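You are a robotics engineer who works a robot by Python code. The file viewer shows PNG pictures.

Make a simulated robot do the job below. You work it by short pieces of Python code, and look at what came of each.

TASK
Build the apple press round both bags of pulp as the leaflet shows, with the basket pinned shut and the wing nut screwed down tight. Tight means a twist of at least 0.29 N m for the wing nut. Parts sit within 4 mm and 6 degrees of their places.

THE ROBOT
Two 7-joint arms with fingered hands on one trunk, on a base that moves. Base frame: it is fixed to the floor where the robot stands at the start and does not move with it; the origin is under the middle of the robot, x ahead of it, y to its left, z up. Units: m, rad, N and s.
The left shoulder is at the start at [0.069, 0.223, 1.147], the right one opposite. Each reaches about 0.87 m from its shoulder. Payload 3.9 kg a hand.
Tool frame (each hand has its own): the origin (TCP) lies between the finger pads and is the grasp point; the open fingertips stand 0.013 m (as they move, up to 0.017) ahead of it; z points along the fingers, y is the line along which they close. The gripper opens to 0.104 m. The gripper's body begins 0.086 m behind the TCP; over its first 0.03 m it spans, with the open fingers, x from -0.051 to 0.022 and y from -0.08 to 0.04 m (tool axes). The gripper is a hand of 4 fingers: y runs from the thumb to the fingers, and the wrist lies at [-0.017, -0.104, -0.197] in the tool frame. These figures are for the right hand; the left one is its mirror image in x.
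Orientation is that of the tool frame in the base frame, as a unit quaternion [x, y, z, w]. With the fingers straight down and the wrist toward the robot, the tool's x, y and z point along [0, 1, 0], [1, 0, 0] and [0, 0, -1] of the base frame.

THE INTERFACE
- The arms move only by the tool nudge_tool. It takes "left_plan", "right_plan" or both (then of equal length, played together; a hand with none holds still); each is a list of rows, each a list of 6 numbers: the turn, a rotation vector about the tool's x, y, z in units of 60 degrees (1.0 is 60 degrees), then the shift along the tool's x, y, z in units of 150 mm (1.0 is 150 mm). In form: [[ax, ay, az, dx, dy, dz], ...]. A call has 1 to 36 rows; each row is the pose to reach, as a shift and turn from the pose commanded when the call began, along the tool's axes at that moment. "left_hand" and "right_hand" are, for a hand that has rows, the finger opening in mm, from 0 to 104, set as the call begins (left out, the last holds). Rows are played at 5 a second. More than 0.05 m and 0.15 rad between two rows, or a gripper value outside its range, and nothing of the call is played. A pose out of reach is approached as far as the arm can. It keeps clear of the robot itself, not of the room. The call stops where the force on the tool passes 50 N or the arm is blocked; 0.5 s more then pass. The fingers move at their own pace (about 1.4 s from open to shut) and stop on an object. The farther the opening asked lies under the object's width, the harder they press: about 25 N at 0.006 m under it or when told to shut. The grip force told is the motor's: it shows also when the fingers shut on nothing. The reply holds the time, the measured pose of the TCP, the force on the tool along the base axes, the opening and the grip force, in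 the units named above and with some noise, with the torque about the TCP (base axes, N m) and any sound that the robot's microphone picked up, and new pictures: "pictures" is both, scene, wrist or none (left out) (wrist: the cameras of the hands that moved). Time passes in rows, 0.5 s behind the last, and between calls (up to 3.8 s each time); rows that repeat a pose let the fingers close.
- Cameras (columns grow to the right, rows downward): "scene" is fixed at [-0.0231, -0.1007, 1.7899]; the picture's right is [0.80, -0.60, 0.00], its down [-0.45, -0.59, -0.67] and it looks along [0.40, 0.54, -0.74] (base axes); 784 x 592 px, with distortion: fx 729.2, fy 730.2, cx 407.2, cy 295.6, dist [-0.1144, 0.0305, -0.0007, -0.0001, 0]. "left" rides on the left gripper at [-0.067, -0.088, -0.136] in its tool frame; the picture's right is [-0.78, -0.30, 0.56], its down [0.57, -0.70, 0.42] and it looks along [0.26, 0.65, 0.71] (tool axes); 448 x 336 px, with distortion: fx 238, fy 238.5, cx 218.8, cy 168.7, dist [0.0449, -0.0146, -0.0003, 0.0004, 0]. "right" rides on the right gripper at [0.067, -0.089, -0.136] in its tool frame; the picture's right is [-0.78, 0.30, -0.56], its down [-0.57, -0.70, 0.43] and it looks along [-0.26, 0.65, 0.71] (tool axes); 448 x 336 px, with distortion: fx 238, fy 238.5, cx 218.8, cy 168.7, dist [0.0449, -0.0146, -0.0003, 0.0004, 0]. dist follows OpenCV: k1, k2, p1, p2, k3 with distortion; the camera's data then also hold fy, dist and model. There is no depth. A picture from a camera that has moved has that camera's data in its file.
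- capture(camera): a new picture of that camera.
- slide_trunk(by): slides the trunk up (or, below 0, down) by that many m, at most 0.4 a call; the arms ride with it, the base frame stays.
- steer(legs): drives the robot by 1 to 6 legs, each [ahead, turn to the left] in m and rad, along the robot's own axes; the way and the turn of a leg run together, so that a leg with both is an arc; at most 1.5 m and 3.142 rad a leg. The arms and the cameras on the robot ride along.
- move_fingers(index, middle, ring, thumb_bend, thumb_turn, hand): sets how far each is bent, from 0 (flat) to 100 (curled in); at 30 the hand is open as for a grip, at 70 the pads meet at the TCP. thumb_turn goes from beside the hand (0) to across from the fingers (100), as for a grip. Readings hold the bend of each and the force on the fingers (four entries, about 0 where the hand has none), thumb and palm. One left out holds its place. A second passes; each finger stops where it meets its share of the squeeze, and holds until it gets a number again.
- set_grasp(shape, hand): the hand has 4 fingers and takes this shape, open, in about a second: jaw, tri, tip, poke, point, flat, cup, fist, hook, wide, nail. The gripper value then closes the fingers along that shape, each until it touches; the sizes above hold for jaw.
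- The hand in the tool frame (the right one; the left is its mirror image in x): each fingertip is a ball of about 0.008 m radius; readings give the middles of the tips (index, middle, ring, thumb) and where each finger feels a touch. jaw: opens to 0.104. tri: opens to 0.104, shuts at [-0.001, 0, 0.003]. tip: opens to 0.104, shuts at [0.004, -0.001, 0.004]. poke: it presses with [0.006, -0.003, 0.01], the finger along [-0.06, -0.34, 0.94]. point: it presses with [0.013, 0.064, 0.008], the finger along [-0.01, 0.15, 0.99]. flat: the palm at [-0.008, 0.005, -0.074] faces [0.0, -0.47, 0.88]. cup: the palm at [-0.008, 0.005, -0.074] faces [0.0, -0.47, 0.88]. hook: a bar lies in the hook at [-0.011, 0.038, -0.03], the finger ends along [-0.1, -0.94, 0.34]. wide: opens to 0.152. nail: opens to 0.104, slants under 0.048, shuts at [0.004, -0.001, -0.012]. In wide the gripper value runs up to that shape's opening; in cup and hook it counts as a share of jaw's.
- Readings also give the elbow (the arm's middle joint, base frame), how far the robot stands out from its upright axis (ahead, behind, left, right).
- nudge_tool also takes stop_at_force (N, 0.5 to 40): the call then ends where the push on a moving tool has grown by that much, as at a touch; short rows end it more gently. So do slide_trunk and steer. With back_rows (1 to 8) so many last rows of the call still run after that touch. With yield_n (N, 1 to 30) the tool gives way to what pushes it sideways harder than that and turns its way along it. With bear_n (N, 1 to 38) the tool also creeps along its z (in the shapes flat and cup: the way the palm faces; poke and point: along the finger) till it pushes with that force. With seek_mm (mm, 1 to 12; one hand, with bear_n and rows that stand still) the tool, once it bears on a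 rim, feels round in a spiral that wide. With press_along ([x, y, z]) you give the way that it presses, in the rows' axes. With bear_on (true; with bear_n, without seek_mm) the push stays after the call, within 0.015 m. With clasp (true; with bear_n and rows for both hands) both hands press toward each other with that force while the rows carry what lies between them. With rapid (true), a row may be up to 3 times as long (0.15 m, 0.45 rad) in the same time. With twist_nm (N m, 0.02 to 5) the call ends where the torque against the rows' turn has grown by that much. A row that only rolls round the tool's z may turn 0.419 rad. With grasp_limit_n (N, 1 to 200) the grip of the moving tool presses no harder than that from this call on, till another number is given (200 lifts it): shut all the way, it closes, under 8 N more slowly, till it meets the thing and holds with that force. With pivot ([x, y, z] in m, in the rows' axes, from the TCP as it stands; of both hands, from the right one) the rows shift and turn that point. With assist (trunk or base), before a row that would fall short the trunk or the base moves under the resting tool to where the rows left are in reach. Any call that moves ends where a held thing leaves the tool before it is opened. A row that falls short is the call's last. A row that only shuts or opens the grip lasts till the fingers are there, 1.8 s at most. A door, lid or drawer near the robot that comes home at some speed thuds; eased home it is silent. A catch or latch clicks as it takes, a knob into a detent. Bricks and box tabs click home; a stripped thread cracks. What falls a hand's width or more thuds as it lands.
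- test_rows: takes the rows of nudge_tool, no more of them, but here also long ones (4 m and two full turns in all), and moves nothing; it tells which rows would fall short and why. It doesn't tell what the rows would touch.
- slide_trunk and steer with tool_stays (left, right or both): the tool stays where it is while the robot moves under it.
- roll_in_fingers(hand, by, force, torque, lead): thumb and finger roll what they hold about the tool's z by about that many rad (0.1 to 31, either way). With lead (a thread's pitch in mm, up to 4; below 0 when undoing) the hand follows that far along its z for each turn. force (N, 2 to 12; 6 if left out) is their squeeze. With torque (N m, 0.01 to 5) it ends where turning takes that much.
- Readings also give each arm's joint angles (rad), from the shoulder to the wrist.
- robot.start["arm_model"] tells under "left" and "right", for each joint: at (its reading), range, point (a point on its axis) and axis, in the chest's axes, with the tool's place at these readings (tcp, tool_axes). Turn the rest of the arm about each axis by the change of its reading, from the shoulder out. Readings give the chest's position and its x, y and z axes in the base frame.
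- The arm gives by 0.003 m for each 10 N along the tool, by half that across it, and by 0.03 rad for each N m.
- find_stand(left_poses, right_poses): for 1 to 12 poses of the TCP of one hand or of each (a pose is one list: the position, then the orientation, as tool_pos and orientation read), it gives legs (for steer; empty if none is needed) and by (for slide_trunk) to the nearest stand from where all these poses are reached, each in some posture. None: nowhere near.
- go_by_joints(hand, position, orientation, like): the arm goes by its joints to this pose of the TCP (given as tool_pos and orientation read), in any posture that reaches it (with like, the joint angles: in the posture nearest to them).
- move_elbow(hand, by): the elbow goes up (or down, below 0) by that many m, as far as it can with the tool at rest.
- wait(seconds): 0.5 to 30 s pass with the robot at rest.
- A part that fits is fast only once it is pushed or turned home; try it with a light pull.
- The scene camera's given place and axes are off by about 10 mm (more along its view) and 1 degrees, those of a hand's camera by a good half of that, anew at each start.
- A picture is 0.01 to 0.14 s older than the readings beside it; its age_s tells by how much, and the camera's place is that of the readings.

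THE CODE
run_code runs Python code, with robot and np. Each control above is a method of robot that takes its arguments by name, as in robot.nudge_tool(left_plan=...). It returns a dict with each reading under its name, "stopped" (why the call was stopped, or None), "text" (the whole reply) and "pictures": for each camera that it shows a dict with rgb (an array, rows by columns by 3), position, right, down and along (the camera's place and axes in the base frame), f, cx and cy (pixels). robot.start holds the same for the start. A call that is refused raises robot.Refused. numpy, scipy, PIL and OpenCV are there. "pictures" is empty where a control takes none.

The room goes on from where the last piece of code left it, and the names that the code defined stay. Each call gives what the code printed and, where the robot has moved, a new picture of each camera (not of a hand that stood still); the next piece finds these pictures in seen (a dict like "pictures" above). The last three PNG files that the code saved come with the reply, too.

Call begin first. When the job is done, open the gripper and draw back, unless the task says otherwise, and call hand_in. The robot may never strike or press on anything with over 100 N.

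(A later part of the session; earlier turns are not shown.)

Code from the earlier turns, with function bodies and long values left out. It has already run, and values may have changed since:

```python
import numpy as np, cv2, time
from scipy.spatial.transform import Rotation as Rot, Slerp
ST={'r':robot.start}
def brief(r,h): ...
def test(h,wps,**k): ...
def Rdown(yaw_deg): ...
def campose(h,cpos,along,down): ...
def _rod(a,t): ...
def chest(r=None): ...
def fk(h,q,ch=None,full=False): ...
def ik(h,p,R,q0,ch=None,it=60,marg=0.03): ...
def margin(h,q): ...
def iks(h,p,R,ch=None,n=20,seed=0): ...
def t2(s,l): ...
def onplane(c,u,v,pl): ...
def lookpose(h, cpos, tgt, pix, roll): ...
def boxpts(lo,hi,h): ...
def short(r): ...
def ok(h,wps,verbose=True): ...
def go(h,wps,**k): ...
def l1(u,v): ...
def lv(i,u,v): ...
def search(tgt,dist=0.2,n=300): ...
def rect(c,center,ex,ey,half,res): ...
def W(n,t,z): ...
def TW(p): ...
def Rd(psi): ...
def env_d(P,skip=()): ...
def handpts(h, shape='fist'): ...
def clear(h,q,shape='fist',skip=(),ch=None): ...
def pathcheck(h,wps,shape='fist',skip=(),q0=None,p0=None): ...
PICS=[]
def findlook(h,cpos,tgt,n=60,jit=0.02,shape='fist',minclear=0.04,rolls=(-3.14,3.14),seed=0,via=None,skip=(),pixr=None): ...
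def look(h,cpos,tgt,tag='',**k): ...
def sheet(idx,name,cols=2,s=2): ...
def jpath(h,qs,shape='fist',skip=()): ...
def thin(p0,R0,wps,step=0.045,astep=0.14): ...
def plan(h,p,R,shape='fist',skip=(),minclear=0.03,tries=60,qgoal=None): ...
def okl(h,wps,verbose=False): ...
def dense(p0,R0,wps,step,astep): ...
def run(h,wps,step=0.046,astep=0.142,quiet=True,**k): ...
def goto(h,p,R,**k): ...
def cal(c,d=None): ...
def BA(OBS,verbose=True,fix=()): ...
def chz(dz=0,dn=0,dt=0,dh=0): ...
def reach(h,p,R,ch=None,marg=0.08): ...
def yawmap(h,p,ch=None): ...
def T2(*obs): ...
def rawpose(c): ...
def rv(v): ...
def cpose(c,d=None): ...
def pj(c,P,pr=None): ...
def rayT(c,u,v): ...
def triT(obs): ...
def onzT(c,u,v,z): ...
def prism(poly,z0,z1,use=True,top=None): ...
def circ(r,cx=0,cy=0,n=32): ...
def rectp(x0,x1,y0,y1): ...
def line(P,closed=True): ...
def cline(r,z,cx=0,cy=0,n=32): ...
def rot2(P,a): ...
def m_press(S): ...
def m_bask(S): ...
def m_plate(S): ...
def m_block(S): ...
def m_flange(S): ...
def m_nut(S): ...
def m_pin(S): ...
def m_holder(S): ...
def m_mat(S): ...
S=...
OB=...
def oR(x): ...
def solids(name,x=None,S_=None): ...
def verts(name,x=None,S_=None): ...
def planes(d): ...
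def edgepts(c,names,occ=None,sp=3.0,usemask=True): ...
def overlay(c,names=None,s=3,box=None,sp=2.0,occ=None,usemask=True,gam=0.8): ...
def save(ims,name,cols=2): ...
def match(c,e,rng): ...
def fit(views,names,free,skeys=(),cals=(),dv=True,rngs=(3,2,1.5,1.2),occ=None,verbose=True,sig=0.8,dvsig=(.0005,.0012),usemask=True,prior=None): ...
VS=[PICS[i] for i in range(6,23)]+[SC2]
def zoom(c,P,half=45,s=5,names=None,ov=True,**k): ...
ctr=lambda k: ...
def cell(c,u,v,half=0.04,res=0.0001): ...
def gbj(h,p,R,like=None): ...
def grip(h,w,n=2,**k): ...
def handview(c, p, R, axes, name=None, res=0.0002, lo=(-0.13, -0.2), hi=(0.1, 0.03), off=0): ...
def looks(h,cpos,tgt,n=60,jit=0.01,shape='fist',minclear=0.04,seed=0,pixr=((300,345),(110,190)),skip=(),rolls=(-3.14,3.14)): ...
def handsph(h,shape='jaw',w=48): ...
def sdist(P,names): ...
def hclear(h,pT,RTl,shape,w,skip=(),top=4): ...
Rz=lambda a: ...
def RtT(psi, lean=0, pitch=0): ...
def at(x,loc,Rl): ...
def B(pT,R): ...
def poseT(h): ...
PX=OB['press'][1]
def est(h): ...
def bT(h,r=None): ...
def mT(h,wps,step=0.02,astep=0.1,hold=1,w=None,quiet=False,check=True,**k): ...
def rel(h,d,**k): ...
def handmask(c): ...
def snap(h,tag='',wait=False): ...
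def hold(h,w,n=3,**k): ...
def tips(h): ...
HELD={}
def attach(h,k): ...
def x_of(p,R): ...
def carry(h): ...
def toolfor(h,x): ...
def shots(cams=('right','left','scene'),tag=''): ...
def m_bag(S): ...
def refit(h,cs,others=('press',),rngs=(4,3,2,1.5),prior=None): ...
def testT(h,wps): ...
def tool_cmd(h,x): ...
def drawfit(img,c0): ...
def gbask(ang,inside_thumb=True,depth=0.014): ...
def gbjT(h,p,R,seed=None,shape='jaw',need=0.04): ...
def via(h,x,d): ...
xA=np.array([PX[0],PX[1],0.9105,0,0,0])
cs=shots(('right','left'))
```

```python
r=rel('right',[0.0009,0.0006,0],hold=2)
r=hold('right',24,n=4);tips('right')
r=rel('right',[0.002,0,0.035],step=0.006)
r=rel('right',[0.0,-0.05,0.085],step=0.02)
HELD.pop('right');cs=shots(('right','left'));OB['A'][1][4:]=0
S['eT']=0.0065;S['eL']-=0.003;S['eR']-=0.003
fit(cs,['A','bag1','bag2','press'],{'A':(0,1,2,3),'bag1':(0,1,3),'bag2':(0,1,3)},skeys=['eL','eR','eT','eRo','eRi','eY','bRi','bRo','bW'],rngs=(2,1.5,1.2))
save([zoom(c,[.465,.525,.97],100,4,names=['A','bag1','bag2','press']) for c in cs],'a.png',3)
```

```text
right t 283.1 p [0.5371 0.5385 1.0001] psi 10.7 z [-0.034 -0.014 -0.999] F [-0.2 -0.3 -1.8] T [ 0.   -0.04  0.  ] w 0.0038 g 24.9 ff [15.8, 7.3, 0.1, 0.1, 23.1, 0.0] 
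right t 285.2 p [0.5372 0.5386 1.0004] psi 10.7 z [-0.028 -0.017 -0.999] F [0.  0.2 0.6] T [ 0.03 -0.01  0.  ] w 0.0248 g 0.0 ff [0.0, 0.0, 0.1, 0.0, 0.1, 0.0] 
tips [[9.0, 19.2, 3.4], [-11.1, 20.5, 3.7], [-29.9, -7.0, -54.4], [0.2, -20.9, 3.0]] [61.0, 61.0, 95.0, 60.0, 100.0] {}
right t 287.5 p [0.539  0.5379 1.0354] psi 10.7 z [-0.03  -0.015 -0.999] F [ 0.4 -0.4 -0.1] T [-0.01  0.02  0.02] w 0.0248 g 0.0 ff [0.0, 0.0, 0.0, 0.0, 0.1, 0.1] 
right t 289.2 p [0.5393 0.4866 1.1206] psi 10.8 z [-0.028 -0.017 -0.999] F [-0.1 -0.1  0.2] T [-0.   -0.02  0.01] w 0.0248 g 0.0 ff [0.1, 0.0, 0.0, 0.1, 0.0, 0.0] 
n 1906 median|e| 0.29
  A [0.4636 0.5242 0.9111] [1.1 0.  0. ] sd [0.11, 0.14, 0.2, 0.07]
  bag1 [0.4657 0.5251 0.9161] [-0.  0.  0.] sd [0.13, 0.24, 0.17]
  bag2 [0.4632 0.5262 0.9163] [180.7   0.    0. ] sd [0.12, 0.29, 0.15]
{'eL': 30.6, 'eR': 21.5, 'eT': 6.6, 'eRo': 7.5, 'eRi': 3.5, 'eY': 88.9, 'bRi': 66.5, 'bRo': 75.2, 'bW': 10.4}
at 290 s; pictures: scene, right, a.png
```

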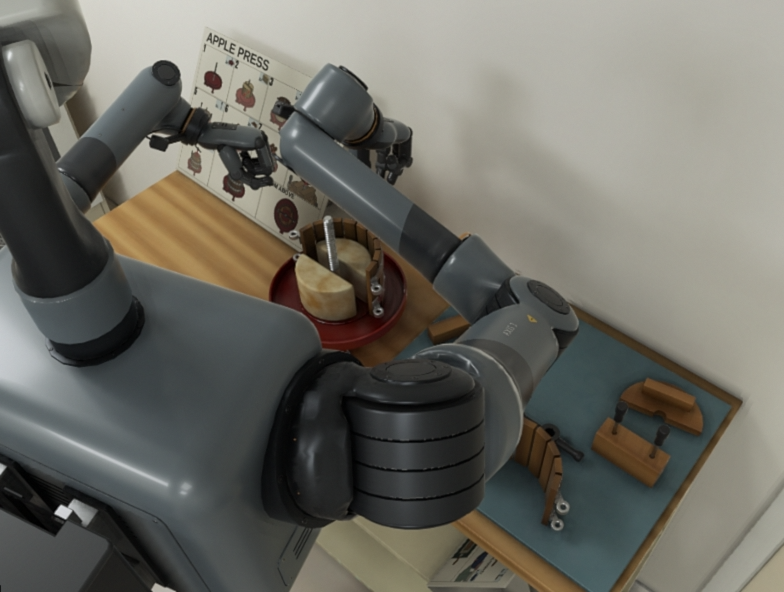

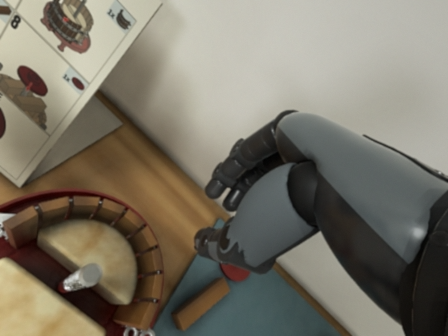

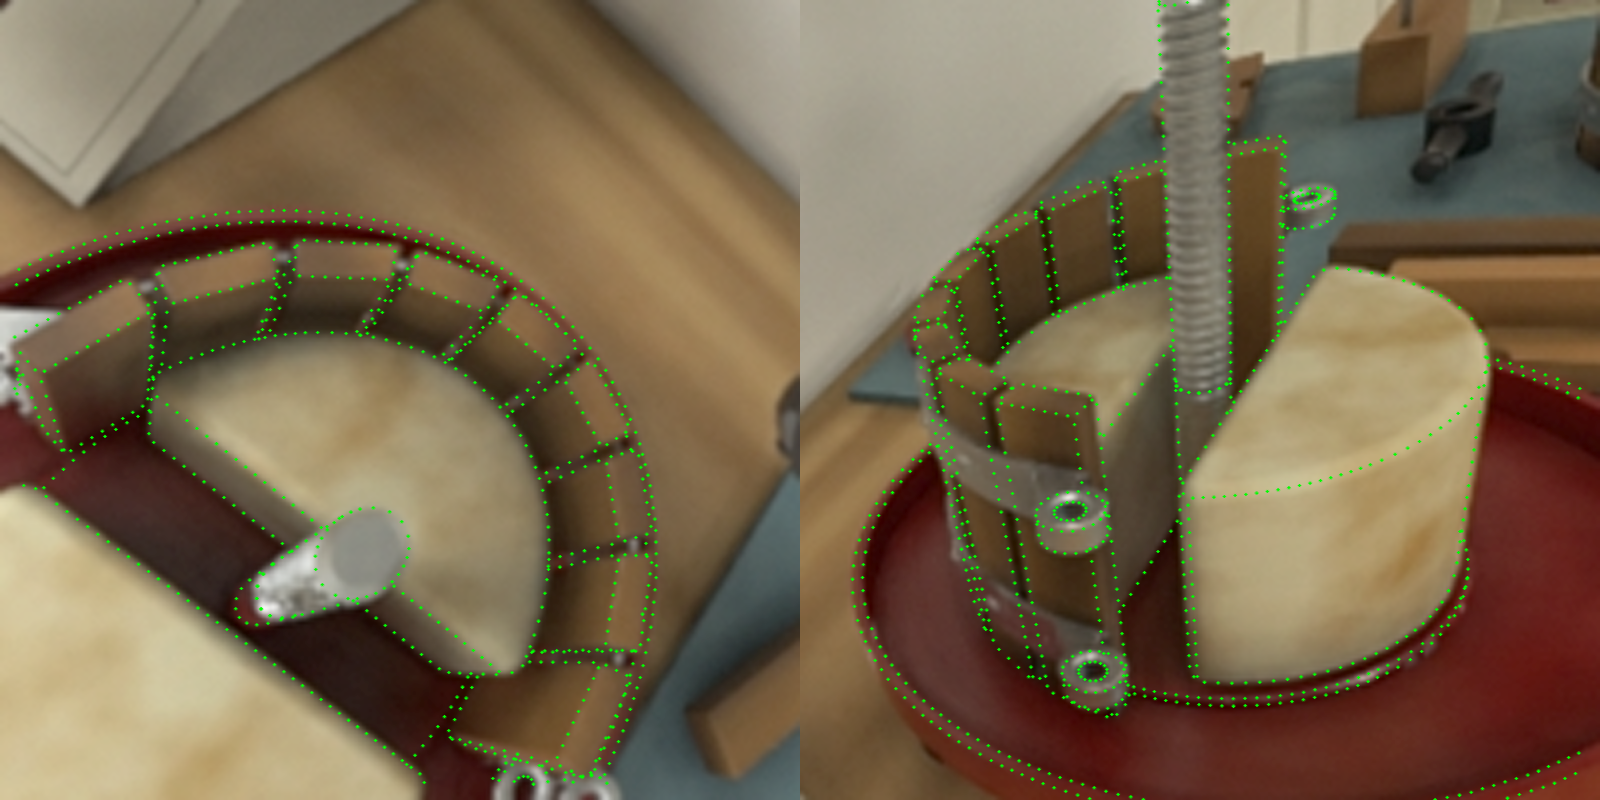

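```python
xB=OB['A'][1].copy();xB[3]+=np.pi
for ang in(-10,10):
    g=gbask(ang,False,0.015);p,R=at(OB['B'][1],*g);print(ang,p,hclear('right',p,R,'tri',28,top=3),reach('right',*B(p,R)),reach('right',*B(p+[0,0,0.12],R)))
    p,R=at(xB,*g);print('   ',p,hclear('right',p,R,'tri',24,top=3),reach('right',*B(p,R)))
gB=gbask(-10,False,0.015);pg,Rg=at(OB['B'][1],*gB);pf,Rf=at(xB,*gB)
wps=[(np.array([0.5,0.3,1.12]),RtT(60)),(pg+[0.02,0.03,0.13],RtT(130)),(pg+[0,0,0.11],Rg)]
testT('right',wps);w,e,q=pathcheck('right',[B(*w) for w in wps],'jaw');print(w,e,q)
print(pathcheck('right',[B(pg,Rg),B(pg+[0,0,0.12],Rg),B(np.array([0.45,0.22,1.09]),RtT(100)),B(np.array([0.36,0.36,1.09]),RtT(10)),B(pf+[-0.025,0,0.09],Rf),B(pf,Rf)],'jaw',skip=('parts','tray','spindle'),q0=q,p0=B(*wps[-1])))
```

```text
-10 [0.4277 0.1138 0.9594] [(7.3, 'B', [-11.0, 22.0, 4.0]), (44.9, 'hold', [1.0, -29.0, -8.0]), (55.5, 'nut', [8.0, 22.0, 4.0])] [ 0.3319  1.0691 -0.5971  1.973   1.6433 -1.8275 -1.972 ] [ 0.4371  1.2427 -0.4331  2.1223  1.9677 -1.9261 -1.8154]
    [0.393  0.5353 1.    ] [(5.2, 'bag2', [8.0, 20.0, 4.0]), (13.4, 'press', [9.0, 43.0, -35.0]), (36.2, 'bag1', [8.0, 38.0, -25.0])] [ 0.8351 -0.0051 -1.2652  1.5058  0.1698 -1.8993  1.8839]
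10 [0.4245 0.1384 0.9594] [(7.3, 'B', [-11.0, 22.0, 4.0]), (55.5, 'nut', [8.0, 22.0, 4.0]), (75.1, 'hold', [4.0, -36.0, -38.0])] [ 0.6757  1.1295 -1.0148  1.9903  1.6967 -1.7588 -2.1557] [ 0.7815  1.2752 -0.8243  2.1418  1.9827 -1.9061 -2.0345]
    [0.3934 0.5105 1.    ] [(5.2, 'bag2', [8.0, 20.0, 4.0]), (14.0, 'press', [9.0, 43.0, -35.0]), (33.1, 'A', [-35.0, 19.0, -55.0])] [ 0.7657  0.195  -1.2825  1.7538  0.1281 -1.7291  1.6035]
22 every row is in reach
(np.float64(0.0642730145792898), 'spindle') 3.7542363328483016e-05 [ 0.3811  1.1707 -0.383   2.1148  1.9054 -1.9735 -1.8082]
((np.float64(0.08535872892230591), 'table'), np.float64(0.008903125530791943), array([ 0.4241, -0.3099, -0.9444,  1.3571, -0.4899, -1.7916,  1.4581]))
at 290 s; pictures: scene
```

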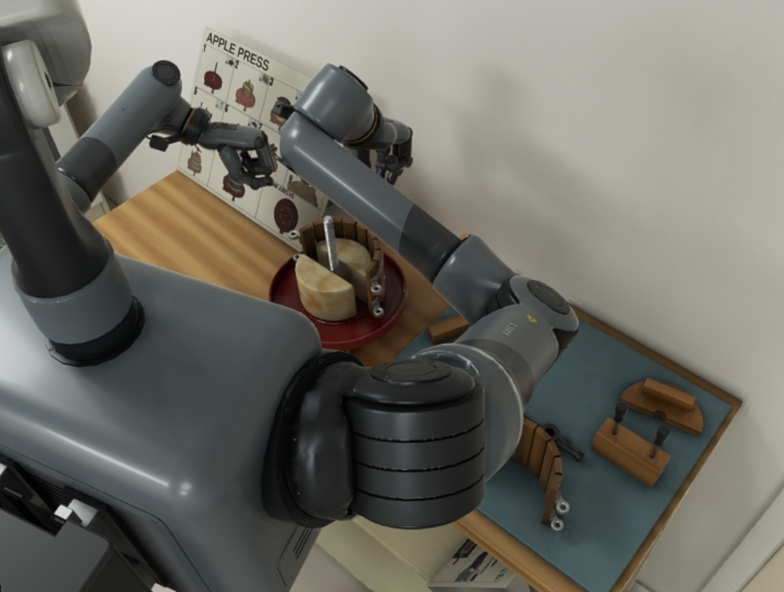

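```python
gB=gbask(10,False,0.015);pg,Rg=at(OB['B'][1],*gB);pf,Rf=at(xB,*gB)
wps=[(np.array([0.5,0.3,1.12]),RtT(60)),(pg+[0.02,0.03,0.13],RtT(140)),(pg+[0,0,0.09],Rg)]
rest=[(pg,Rg),(pg+[0,0,0.12],Rg),(np.array([0.47,0.22,1.08]),RtT(110)),(np.array([0.40,0.33,1.07]),RtT(30)),(pf+[-0.035,0,0.07],Rf),(pf+[-0.025,0,0],Rf),(pf,Rf)]
if testT('right',wps+rest):
    r=mT('right',wps,step=0.035,astep=0.13,w=28,hold=2);print(r['right_joint angles'])
    c=snap('right','pre',wait=True);fit([c],['B','nut','k2','pl1','mat'],{'B':(0,1,3)});print((c['dv']*1e3).round(1))
    save([overlay(c,s=3)],'a.png')
```

```text
31 right hand would fall short: row 12, 16 (row 12: joint 2, 4, 5 at its end (1 is at the shoulder); short by 0.007 m and 3.84 rad; another posture of the arm reaches the last pose; with assist the robot looks for a place from which the rows are in reach)
at 290 s; pictures: scene
```

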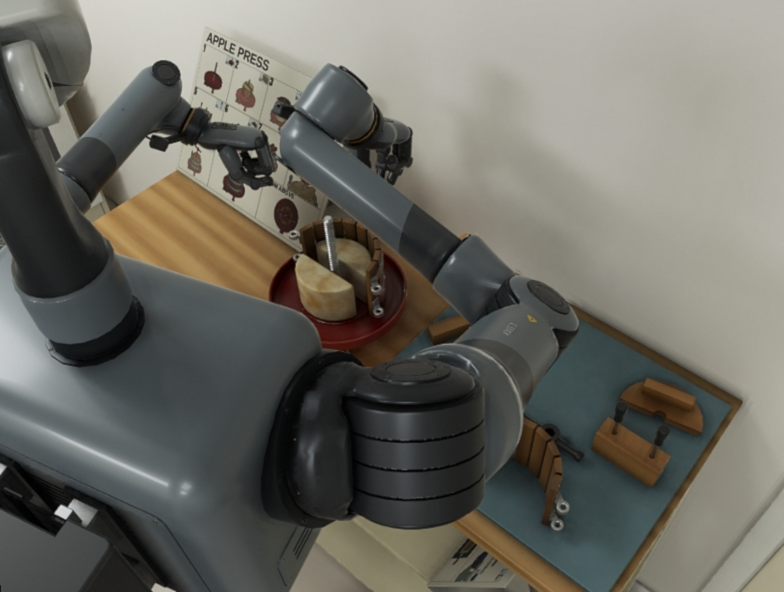

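```python
r=mT('right',wps[:1],step=0.035,astep=0.13,w=28,quiet=True)
r=mT('right',wps[1:],step=0.035,astep=0.13,hold=2);print(r['right_joint angles'])
testT('right',rest[:4])
c=snap('right','pre',wait=True);fit([c],['B','nut','k2','pl1','mat'],{'B':(0,1,3)});print((c['dv']*1e3).round(1))
save([overlay(c,s=3)],'a.png')
```

```text
right t 296.2 p [0.4243 0.1405 1.049 ] psi -162.5 z [ 0.004  0.002 -1.   ] F [-0.  -1.1 -0.5] T [ 0.01 -0.01 -0.01] w 0.0275 g 0.1 ff [0.0, 0.0, 0.0, 0.0, 0.1, 0.0] 
[0.764, 1.248, -0.885, 2.122, 1.909, -1.861, -2.063]
27 every row is in reach
n 790 median|e| 0.33
  B [0.3561 0.1172 0.8704] [7.5 0.  0. ] sd [0.18, 0.2, 0.14]
[-0.1 -0.9  0.1  1.5  0.1  0.2]
at 297 s; pictures: scene, right, a.png
```

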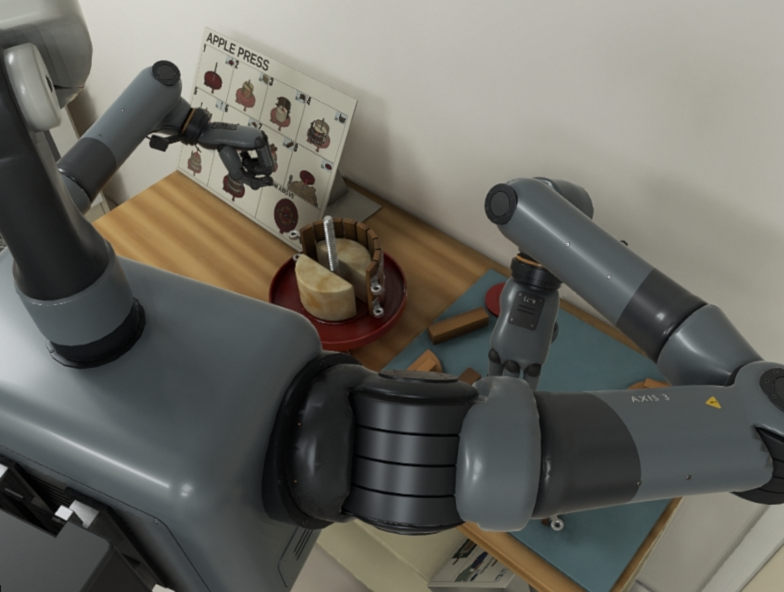

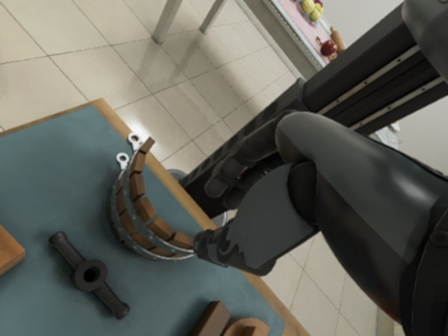

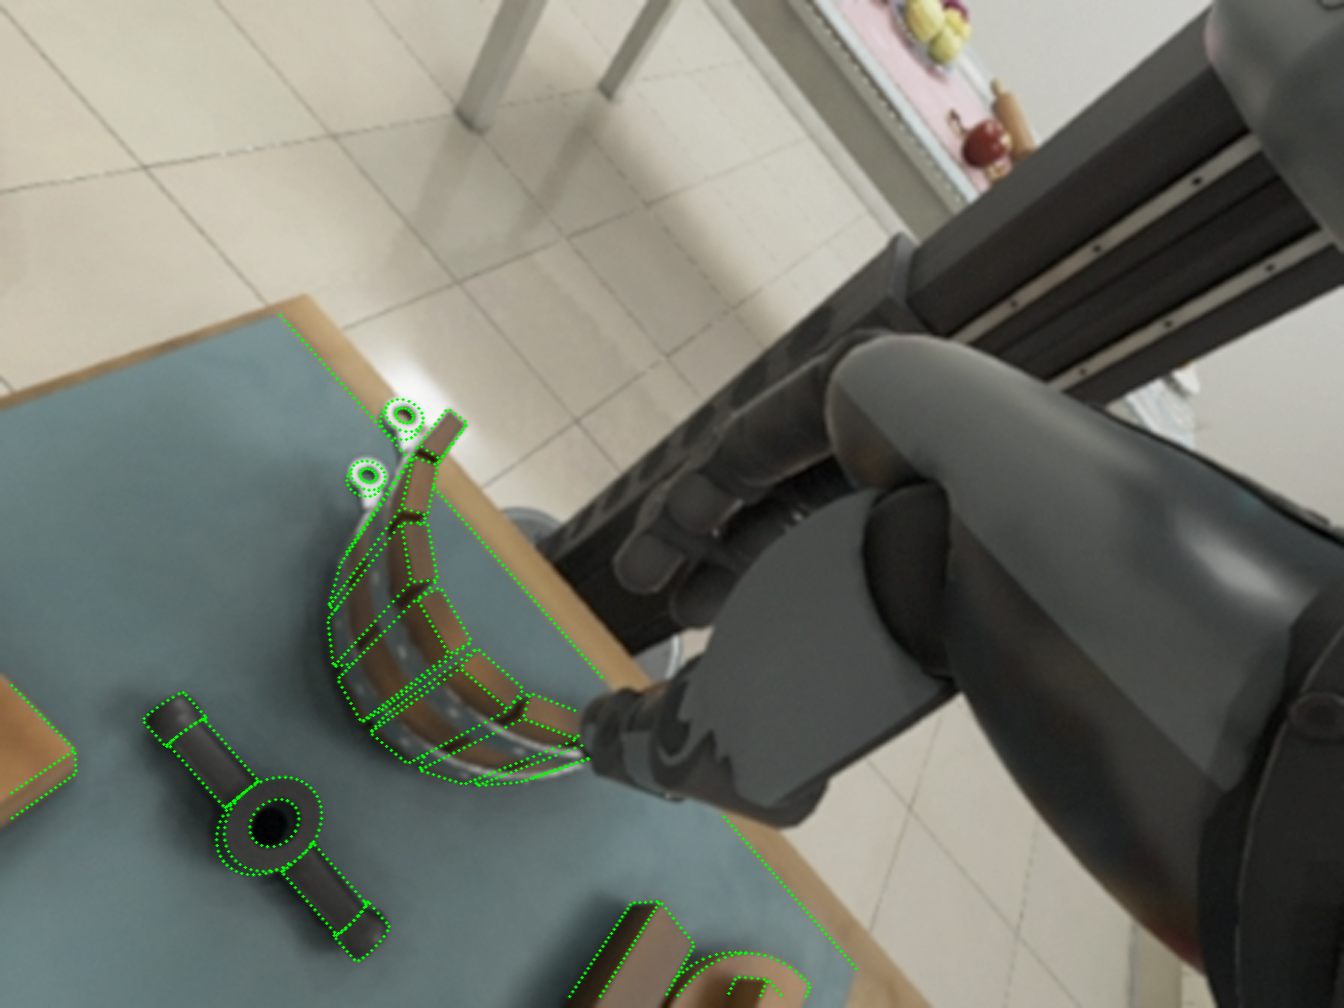

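```python
pg,Rg=at(OB['B'][1],*gB)
r=mT('right',[(pg+[0,0,0.03],Rg)],hold=2)
r=mT('right',[(pg,Rg)],step=0.005,stop_at_force=3)
if not r['stopped']:
    r=hold('right',0,n=6,grasp_limit_n=25);tips('right');attach('right','B')
    r=rel('right',[0,0,0.025],step=0.005,hold=3);tips('right');carry('right');print(r.get('right_mean force'))
    c=snap('right','lift',wait=True);refit('right',[c],others=('nut','k2','hold','mat'),rngs=(6,4,3,2,1.5),prior=[.003,.003,.003,.03,.08,.08])
    save([overlay(c,s=3)],'a.png')
```

```text
right t 297.8 p [0.426  0.1415 0.9887] psi -162.8 z [ 0.001  0.001 -1.   ] F [ 0.   0.1 -0.1] T [-0.   -0.01 -0.02] w 0.0275 g 0.0 ff [0.0, 0.0, 0.0, 0.0, 0.1, 0.0] 
right t 299.4 p [0.4247 0.1381 0.9576] psi -162.8 z [ 0.001  0.001 -1.   ] F [ 0.9  0.3 -0.4] T [ 0.03 -0.03 -0.03] w 0.0275 g 0.0 ff [0.0, 0.1, 0.1, 0.0, 0.0, 0.0] 
right t 301.4 p [0.4249 0.1379 0.9577] psi -162.7 z [ 0.  0. -1.] F [ 0.5 -0.   0.2] T [-0.04  0.07  0.04] w 0.006 g 24.8 ff [12.2, 11.8, 0.0, 0.1, 24.0, 0.0] 
tips [[7.8, 9.9, 3.5], [-11.1, 11.6, 3.9], [-30.1, -6.3, -60.3], [-1.6, -12.7, 1.8]] [68.0, 68.0, 100.0, 66.0, 100.0] {'right_touch': [[0.0086, 0.0065, 0.0038], [-0.0122, 0.0059, 0.0044], None, [-0.0001, -0.0066, 0.0021]]}
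right t 303.3 p [0.4247 0.1376 0.9849] psi -162.8 z [ 0.004  0.002 -1.   ] F [ 0.2  0.7 -2. ] T [ 0.02 -0.06  0.  ] w 0.0062 g 24.5 ff [13.5, 11.5, 0.1, 0.1, 24.2, 0.0] 
tips [[8.4, 11.4, 3.7], [-11.1, 11.6, 3.9], [-30.0, -4.1, -65.2], [0.0, -11.9, 2.1]] [67.0, 67.0, 100.0, 66.0, 100.0] {'right_touch': [[0.0097, 0.0068, 0.0041], [-0.0112, 0.0066, 0.0043], None, [0.0015, -0.0062, 0.0032]]}
[0.25, 0.28, -2.28]
n 871 median|e| 0.35
  B [0.3544 0.1218 0.8935] [ 4.8  1.8 -1.1] sd [0.29, 0.23, 0.51, 0.14, 0.13, 0.17]
at 304 s; pictures: scene, right, a.png
```

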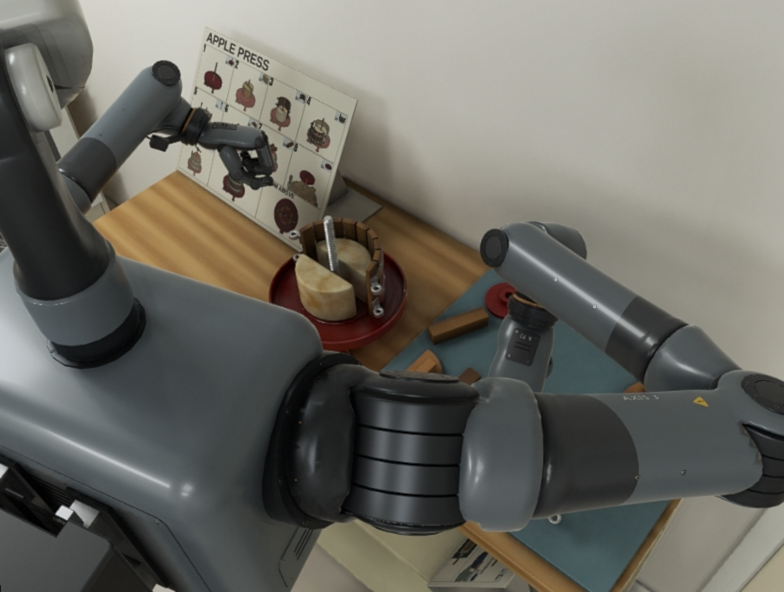

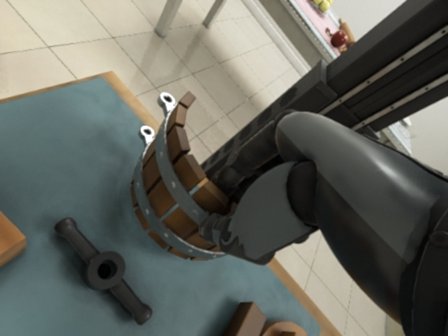

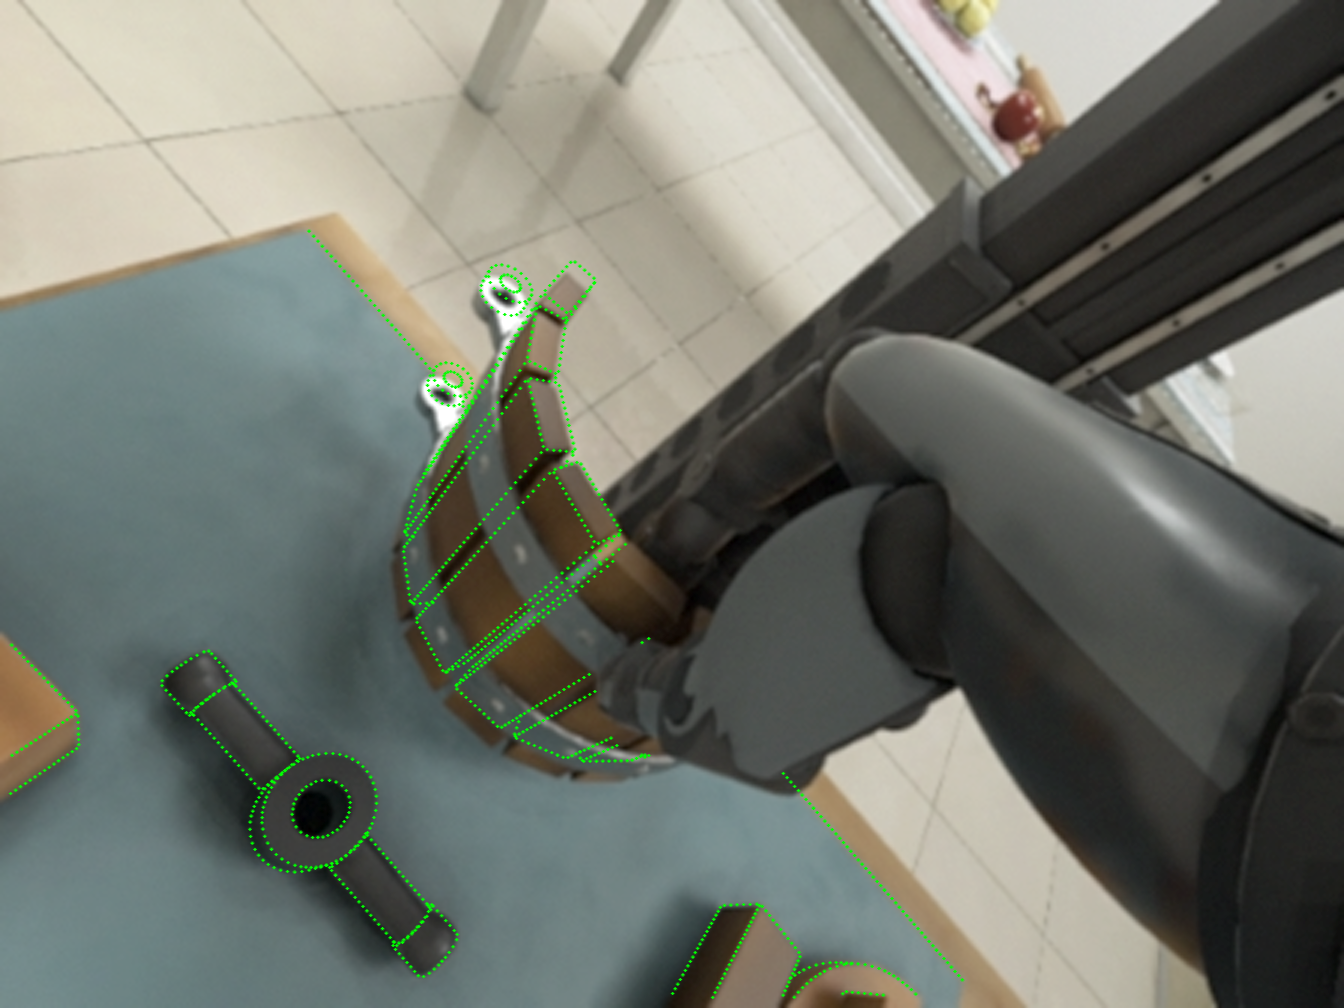

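```python
def m_bask(S):
    o=[]
    for i in range(9):
        a=np.radians(-80+20*i);o.append(prism(rot2(rectp(S['bRi'],S['bRo'],-S['bW'],S['bW']),a),0,S['bH']))
    for y,z in((1,S['eL']),(1,S['eL']+S['eD']),(-1,S['eR']),(-1,S['eR']+S['eD'])):
        o.append(prism(circ(S['eRo'],0,y*S['eY'],20),z-S['eT']/2,z+S['eT']/2));o.append(cline(S['eRi'],z+S['eT']/2,0,y*S['eY'],16))
    A=np.radians(np.linspace(-72,72,25))
    for z in(S['hoZ'],S['hoZ']+S['eD']):
        for s in(-1,1): o.append(line(np.c_[S['hoR']*np.cos(A),S['hoR']*np.sin(A),np.full(25,z+s*S['hoW']/2)],False))
    return o
OB['A'][0]=OB['B'][0]=m_bask;S.update(hoZ=.026,hoR=.0772,hoW=.016)
keep={k:OB[k][1].copy() for k in OB}
OB['A'][1][:]=[0.5257,0.1967,0.8701,np.radians(1.1),0,0];OB['B'][1][:]=[0.3562,0.1171,0.8704,np.radians(7.3),0,0]
fit(VS,['A','B'],{'A':(0,1,2,3),'B':(0,1,2,3)},['hoZ','hoR','hoW','eL','eR','eD','eT','eRo','eRi','eY','bRi','bRo','bW','bH'],dv=False,rngs=(2,1.5,1.2),occ=['A','B'])
im0=overlay(PICS[12],['A','B'],s=4,box=(180,140,430,336),sp=3)
for k in OB:OB[k][1][:]=keep[k]
def score(cs,k):
    tot=0;n=0
    for c in cs:
        e=edgepts(c,[k]).get(k)
        if e is None: continue
        d,w=match(c,e,1.5);tot+=(w*e['wt']*np.exp(-d**2/0.5)).sum();n+=e['wt'].sum()
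    return tot/max(n,1)
def multifit(h,cs,others,rots,rngs=(4,3,2,1.5),prior=None):
    k=HELD[h][0];x0=OB[k][1].copy();tp,tR=poseT(h);best=None
    for rvv in rots:
        dR=tR*Rot.from_rotvec(np.radians(rvv))*tR.inv();OB[k][1][:]=x_of(tp+dR.apply(x0[:3]-tp),dR*Rot.from_matrix(oR(x0)))
        for c in cs:c.pop('dv',None)
        fit(cs,[k,*others],{k:range(6)},rngs=rngs,prior=prior,verbose=False);s=score(cs,k)
        if best is None or s>best[0]:best=(s,OB[k][1].copy(),[c.get('dv',np.zeros(6)).copy() for c in cs])
    OB[k][1][:]=best[1]
    for c,d in zip(cs,best[2]):c['dv']=d
    print('score',round(best[0],2),k,best[1][:3],np.degrees(best[1][3:]).round(1));attach(h,k)
OB['B'][1][:]=[0.3561,0.1172,0.8704+0.0255,np.radians(7.5),0,0]
multifit('right',[c],('nut','k2','hold'),[(a,b,0) for a in(0,3,-3) for b in(0,3,-3)],prior=[.003,.003,.003,.03,.08,.08])
save([im0,overlay(c,['B'],s=4,box=(100,70,260,280),sp=3)],'a.png')
```

```text
n 11929 median|e| 0.31
  A [0.5257 0.1967 0.8701] [1.1 0.  0. ] sd [0.03, 0.03, 0.17, 0.02]
  B [0.3563 0.1171 0.8704] [7.3 0.  0. ] sd [0.03, 0.03, 0.17, 0.03]
{'hoZ': 27.9, 'hoR': 77.8, 'hoW': 20.2, 'eL': 31.8, 'eR': 22.2, 'eD': 53.0, 'eT': 6.4, 'eRo': 8.1, 'eRi': 3.6, 'eY': 89.1, 'bRi': 66.4, 'bRo': 75.1, 'bW': 10.1, 'bH': 103.9}
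score 0.47 B [0.3622 0.1244 0.8896] [ 3.8  3.1 -5.3]
at 304 s; pictures: a.png
```

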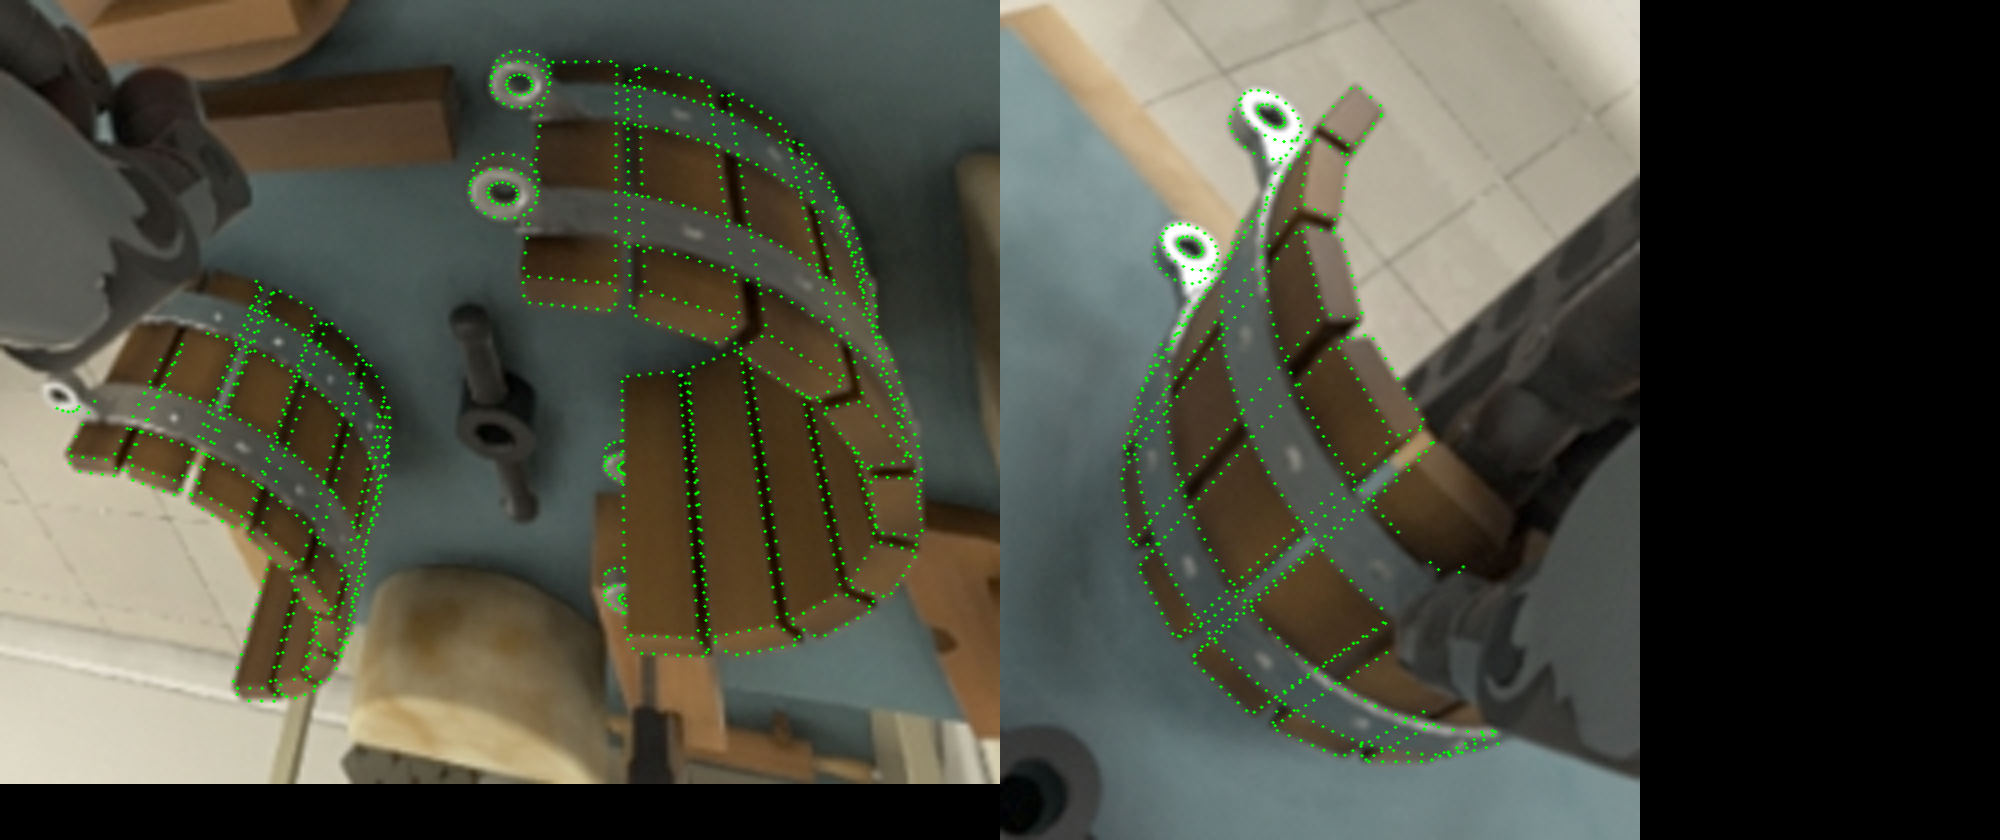

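```python
def objpts(k,x):
    P=[]
    for d in solids(k,x):
        V=d['V'];P.append(V)
        if d['n']:
            n=d['n'];P+=[V[:n]*(1-t)+V[n:]*t for t in(0.2,0.4,0.6,0.8)]
    return np.vstack(P)
def sweep(h,wps,shape,w,skip=()):
    k,lp,lR=HELD[h];worst=(9,);wh=(9e9,)
    for p,R in dense(*est(h),wps,0.01,0.06):
        d=sdist(objpts(k,x_of(p+R.apply(lp),R*lR)),[o for o in OB if o not in(k,'mat')+tuple(skip)])
        worst=min(worst,min((round(float(v.min()),4),o,p.round(3).tolist()) for o,v in d.items()))
        wh=min(wh,hclear(h,p,R,shape,w,skip=(k,)+tuple(skip),top=1)[0])
    print('part',worst,'hand',wh);return worst[0]
xB=OB['A'][1].copy();xB[3]+=np.pi
def xp(n,t,z,yaw): return np.array([n,t,z,np.radians(yaw),0,0])
w1=[tool_cmd('right',xp(0.365,0.13,0.985,5)),tool_cmd('right',xp(0.43,0.26,0.995,-80))]
w2=[tool_cmd('right',xp(0.42,0.37,1.0,-165)),via('right',xB,[-0.04,-0.06,0.09]),via('right',xB,[-0.035,0,0.088])]
print(w1,w2);sweep('right',w1+w2,'tri',8);testT('right',w1)
r=mT('right',w1,step=0.025,astep=0.1,quiet=True);print(r['right_joint angles'])
r=mT('right',w2,step=0.025,astep=0.1,hold=2);print(r['right_joint angles'])
carry('right');cs=shots(('right','left'));multifit('right',cs,('press','bag2','A'),[(0,0,0),(3,0,0),(-3,0,0),(0,3,0),(0,-3,0)])
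save([overlay(c,['A','B','bag2','press'],s=2) for c in cs],'a.png',3)
```

```text
[(array([0.4356, 0.15  , 1.0723]), Rotation.from_matrix(array([[ 0.3185, -0.9436, -0.0905],
                            [-0.9476, -0.3147, -0.0546],
                            [ 0.023 ,  0.1032, -0.9944]]))), (array([0.4556, 0.1917, 1.0823]), Rotation.from_matrix(array([[-0.9162, -0.3956, -0.0638],
                            [-0.3998,  0.9129,  0.0819],
                            [ 0.0259,  0.1006, -0.9946]])))] [(array([0.3537, 0.3388, 1.0873]), Rotation.from_matrix(array([[-0.4781,  0.8751,  0.0745],
                            [ 0.878 ,  0.474 ,  0.0672],
                            [ 0.0235,  0.0975, -0.995 ]]))), (array([0.3516, 0.4499, 1.0883]), Rotation.from_matrix(array([[-0.2526,  0.9635,  0.0886],
                            [ 0.9673,  0.2493,  0.0466],
                            [ 0.0228,  0.0975, -0.995 ]]))), (array([0.3566, 0.5099, 1.0863]), Rotation.from_matrix(array([[-0.2526,  0.9635,  0.0886],
                            [ 0.9673,  0.2493,  0.0466],
                            [ 0.0228,  0.0975, -0.995 ]])))]
part (0.0158, 'bag2', [0.356, 0.501, 1.087]) hand (56.4, 'press', [-13.0, 39.0, -35.0])
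14 every row is in reach
[0.77, 1.599, -0.918, 2.162, 2.253, -0.977, -1.164]
right hand would fall short: row 8, 9, 10, 11, 12, 13, 14, 15, 16, 17, 18, 19, 20, 21, 22, 23, 24, 25 (row 8: the arm would meet the robot's body; short by 0.007 m and 0.052 rad; another posture of the arm reaches the last pose; with assist the robot looks for a place from which the rows are in reach)
Traceback (most recent call last):
  File "code79", line 22, in <module>
    r=mT('right',w2,step=0.025,astep=0.1,hold=2);print(r['right_joint angles'])
  File "code52", line 16, in mT
    if 'every row is in reach' not in t: print(t.split('\n')[0]);raise RuntimeError('not in reach')
                                                                 ^^^^^^^^^^^^^^^^^^^^^^^^^^^^^^^^^^
RuntimeError: not in reach
at 308 s; pictures: scene, right
```

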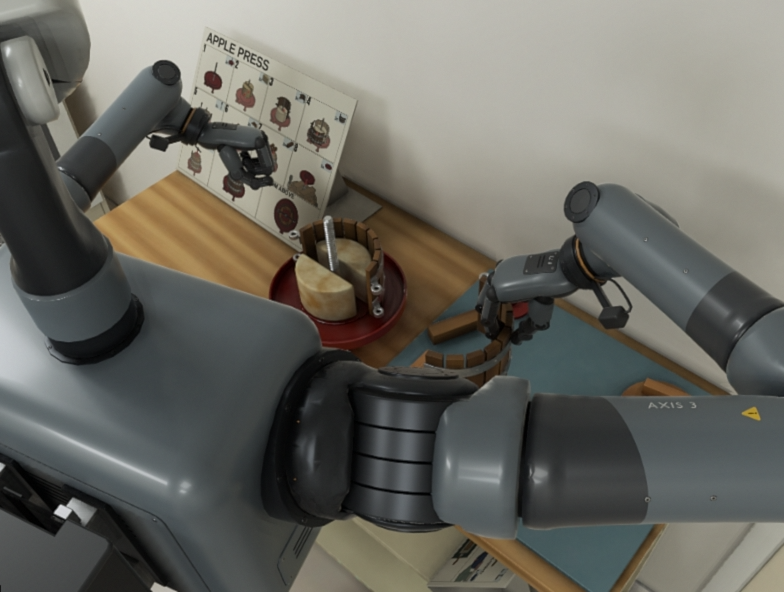

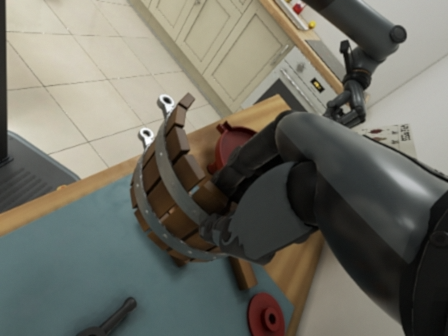

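```python
carry('right')
end=[via('right',xB,[-0.035,0,0.088]),via('right',xB,[-0.024,0,0.0]),via('right',xB,[0,0,0.0])]
for mids in ([(0.46,0.33,1.0,-125),(0.43,0.44,1.02,-160)],[(0.50,0.32,1.0,-130),(0.47,0.36,1.03,-170),(0.425,0.46,1.03,-178)],[(0.42,0.37,1.0,-100),(0.40,0.47,1.0,-150)]):
    w2=[tool_cmd('right',xp(*m)) for m in mids]+end[:1]
    sweep('right',w2,'tri',8);testT('right',w2+end[1:])
```

```text
part (0.0161, 'bag2', [0.358, 0.509, 1.087]) hand (55.6, 'press', [-13.0, 39.0, -35.0])
18 every row is in reach
part (0.0161, 'bag2', [0.358, 0.509, 1.087]) hand (55.6, 'press', [-13.0, 39.0, -35.0])
21 every row is in reach
part (0.0161, 'bag2', [0.358, 0.509, 1.087]) hand (55.6, 'press', [-13.0, 39.0, -35.0])
18 every row is in reach
at 308 s; pictures: scene
```

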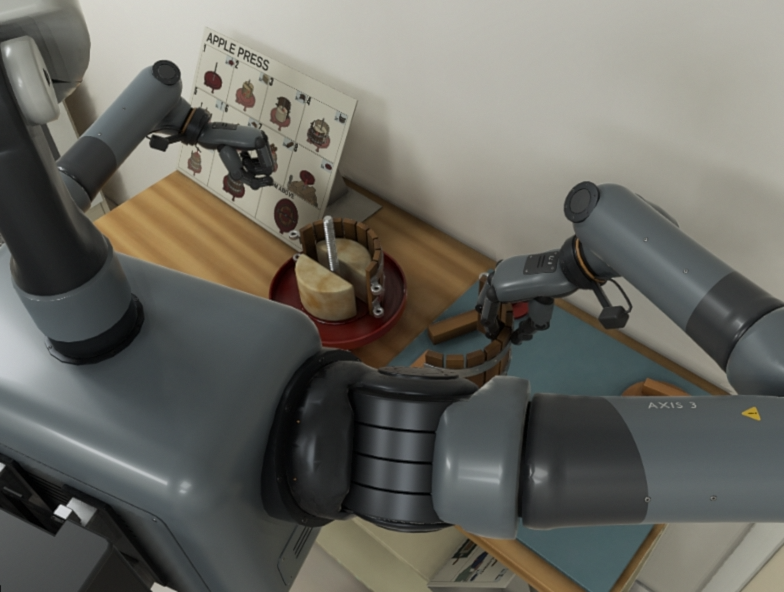

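```python
w2=[tool_cmd('right',xp(*m)) for m in [(0.46,0.33,1.005,-125),(0.43,0.44,1.025,-160)]]+[via('right',xB,[-0.035,0,0.098])]
r=mT('right',w2,step=0.025,astep=0.1,hold=2);print(r['right_joint angles'])
carry('right');cs=shots(('right','left'));multifit('right',cs,('press','bag2','A'),[(0,0,0),(3,0,0),(-3,0,0),(0,3,0),(0,-3,0)])
save([overlay(c,['A','B','bag2','press'],s=2) for c in cs],'a.png',3)
```

```text
right t 313.6 p [0.3558 0.5101 1.0968] psi 14.6 z [ 0.084  0.05  -0.995] F [ 0.4 -0.4 -2.3] T [-0.01  0.06  0.  ] w 0.0064 g 24.9 ff [13.8, 10.7, 0.1, 0.0, 23.9, 0.1] 
[0.466, -0.086, -1.082, 1.883, -0.354, -1.885, 1.159]
score 0.39 B [0.4237 0.5229 1.0064] [-179.8   -0.4    1.3]
at 314 s; pictures: scene, right, a.png
```

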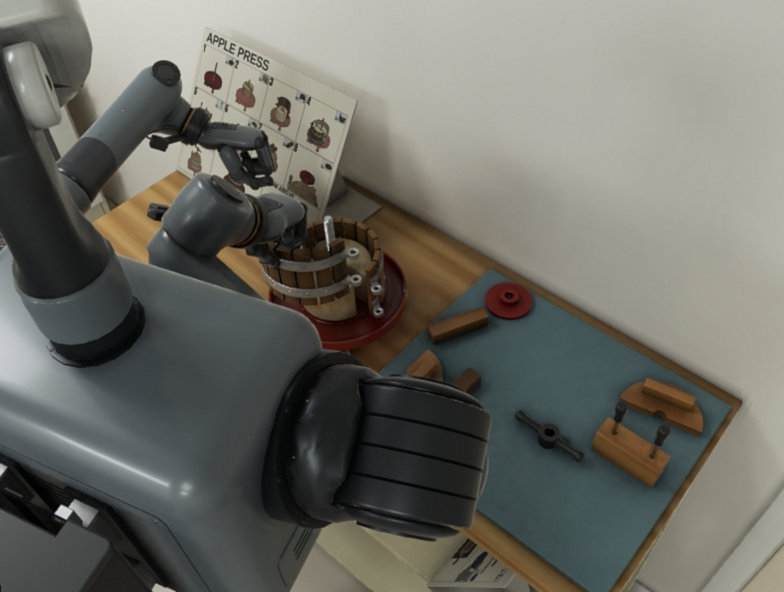

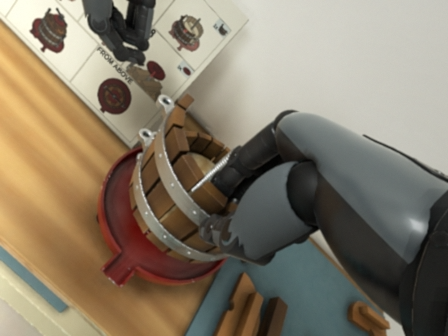

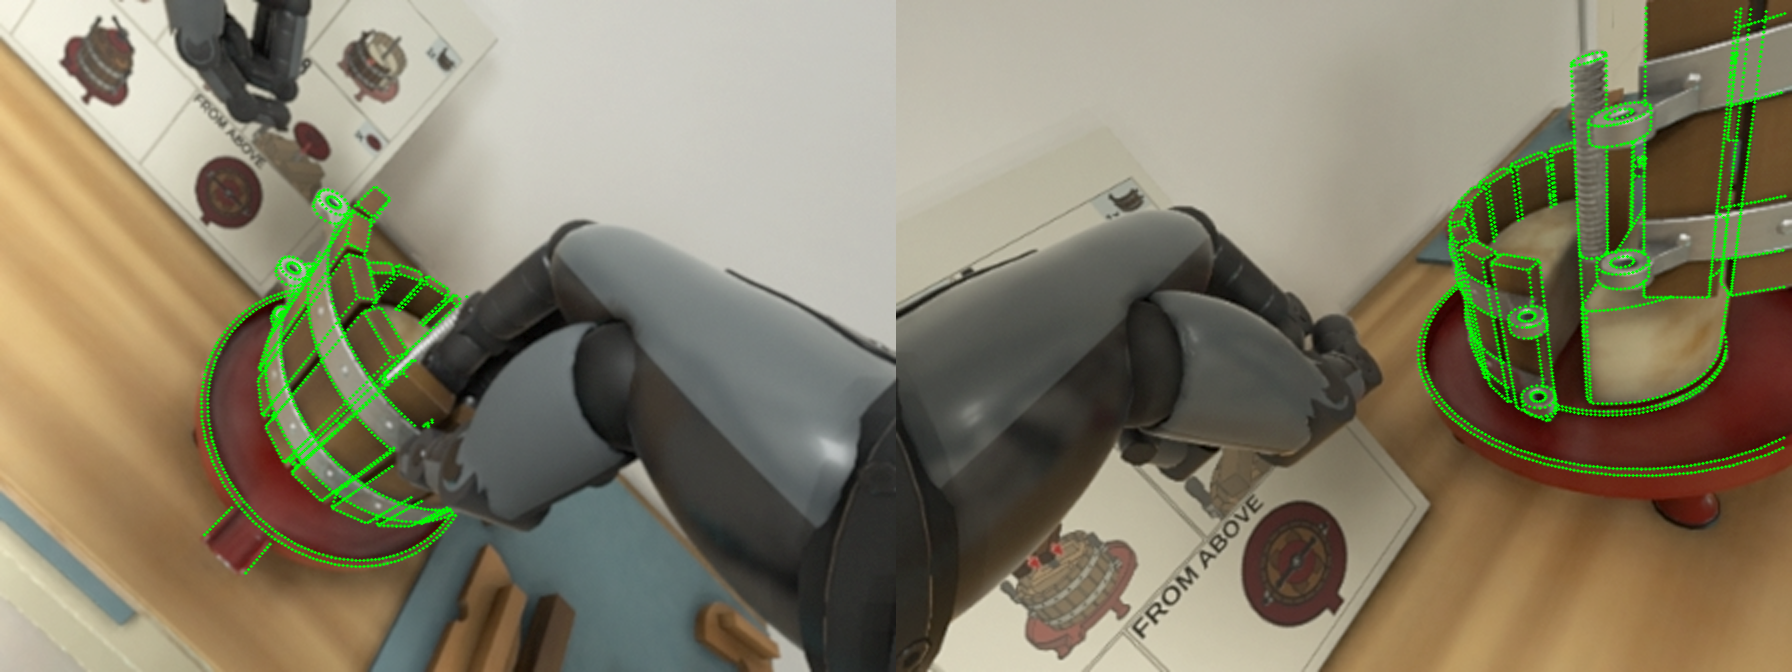

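```python
print(TW(ST['r']['right_elbow']),clear('right',ST['r']['right_joint angles'],'jaw',skip=('spindle','tray')))
xB=OB['A'][1].copy();xB[3]+=np.pi
w=[via('right',xB,[-0.024,0,0.075]),via('right',xB,[-0.024,0,0.006])];sweep('right',w,'tri',8)
r=mT('right',w[:1],step=0.01,quiet=True)
r=mT('right',w[1:],step=0.005,stop_at_force=3,hold=2)
def scmask(c,polys):
    m=handmask(c)
    for P in polys: cv2.fillPoly(m,[np.array(P,np.int32)],1)
carry('right');cs=shots();scmask(cs[2],[[[0,0],[150,150],[262,290],[320,320],[330,345],[480,380],[480,592],[0,592]]])
refit('right',cs,others=('press','A','bag2'),rngs=(3,2,1.5,1.2));print([(c['dv']*1e3).round(1) for c in cs[:2]],TW(ST['r']['right_elbow']))
def eyeview(cs,names=('A','B')):
    save([zoom(cs[1],[.455,.614,.965],50,6,names=list(names)),zoom(cs[2],[.455,.436,.965],25,12,names=list(names)),zoom(cs[0],[.455,.614,.965],50,6,names=list(names))],'a.png',3)
eyeview(cs)
```

```text
[0.236  0.167  1.0931] (np.float64(0.09761081263081084), 'parts')
part (0.0058, 'A', [0.371, 0.509, 1.006]) hand (13.3, 'bag2', [-11.0, 12.0, 4.0])
right t 318.6 p [0.3708 0.5105 1.0062] psi 15.4 z [ 0.108  0.057 -0.992] F [ 0.4 -0.6 -1.9] T [-0.03  0.05  0.01] w 0.0064 g 25.0 ff [13.8, 10.6, 0.0, 0.0, 24.0, 0.0] 
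n 3721 median|e| 0.31
  B [0.4402 0.5248 0.918 ] [-178.7   -0.6    0.2] sd [0.12, 0.13, 0.12, 0.06, 0.07, 0.08]
[array([ 0.4, -0.6, -0.6,  0.3, -0.5, -0.9]), array([ 0.3, -0.2,  0.5,  0.6, -0.1,  0.4])] [0.2481 0.1293 1.0847]
at 319 s; pictures: scene, right, a.png
```

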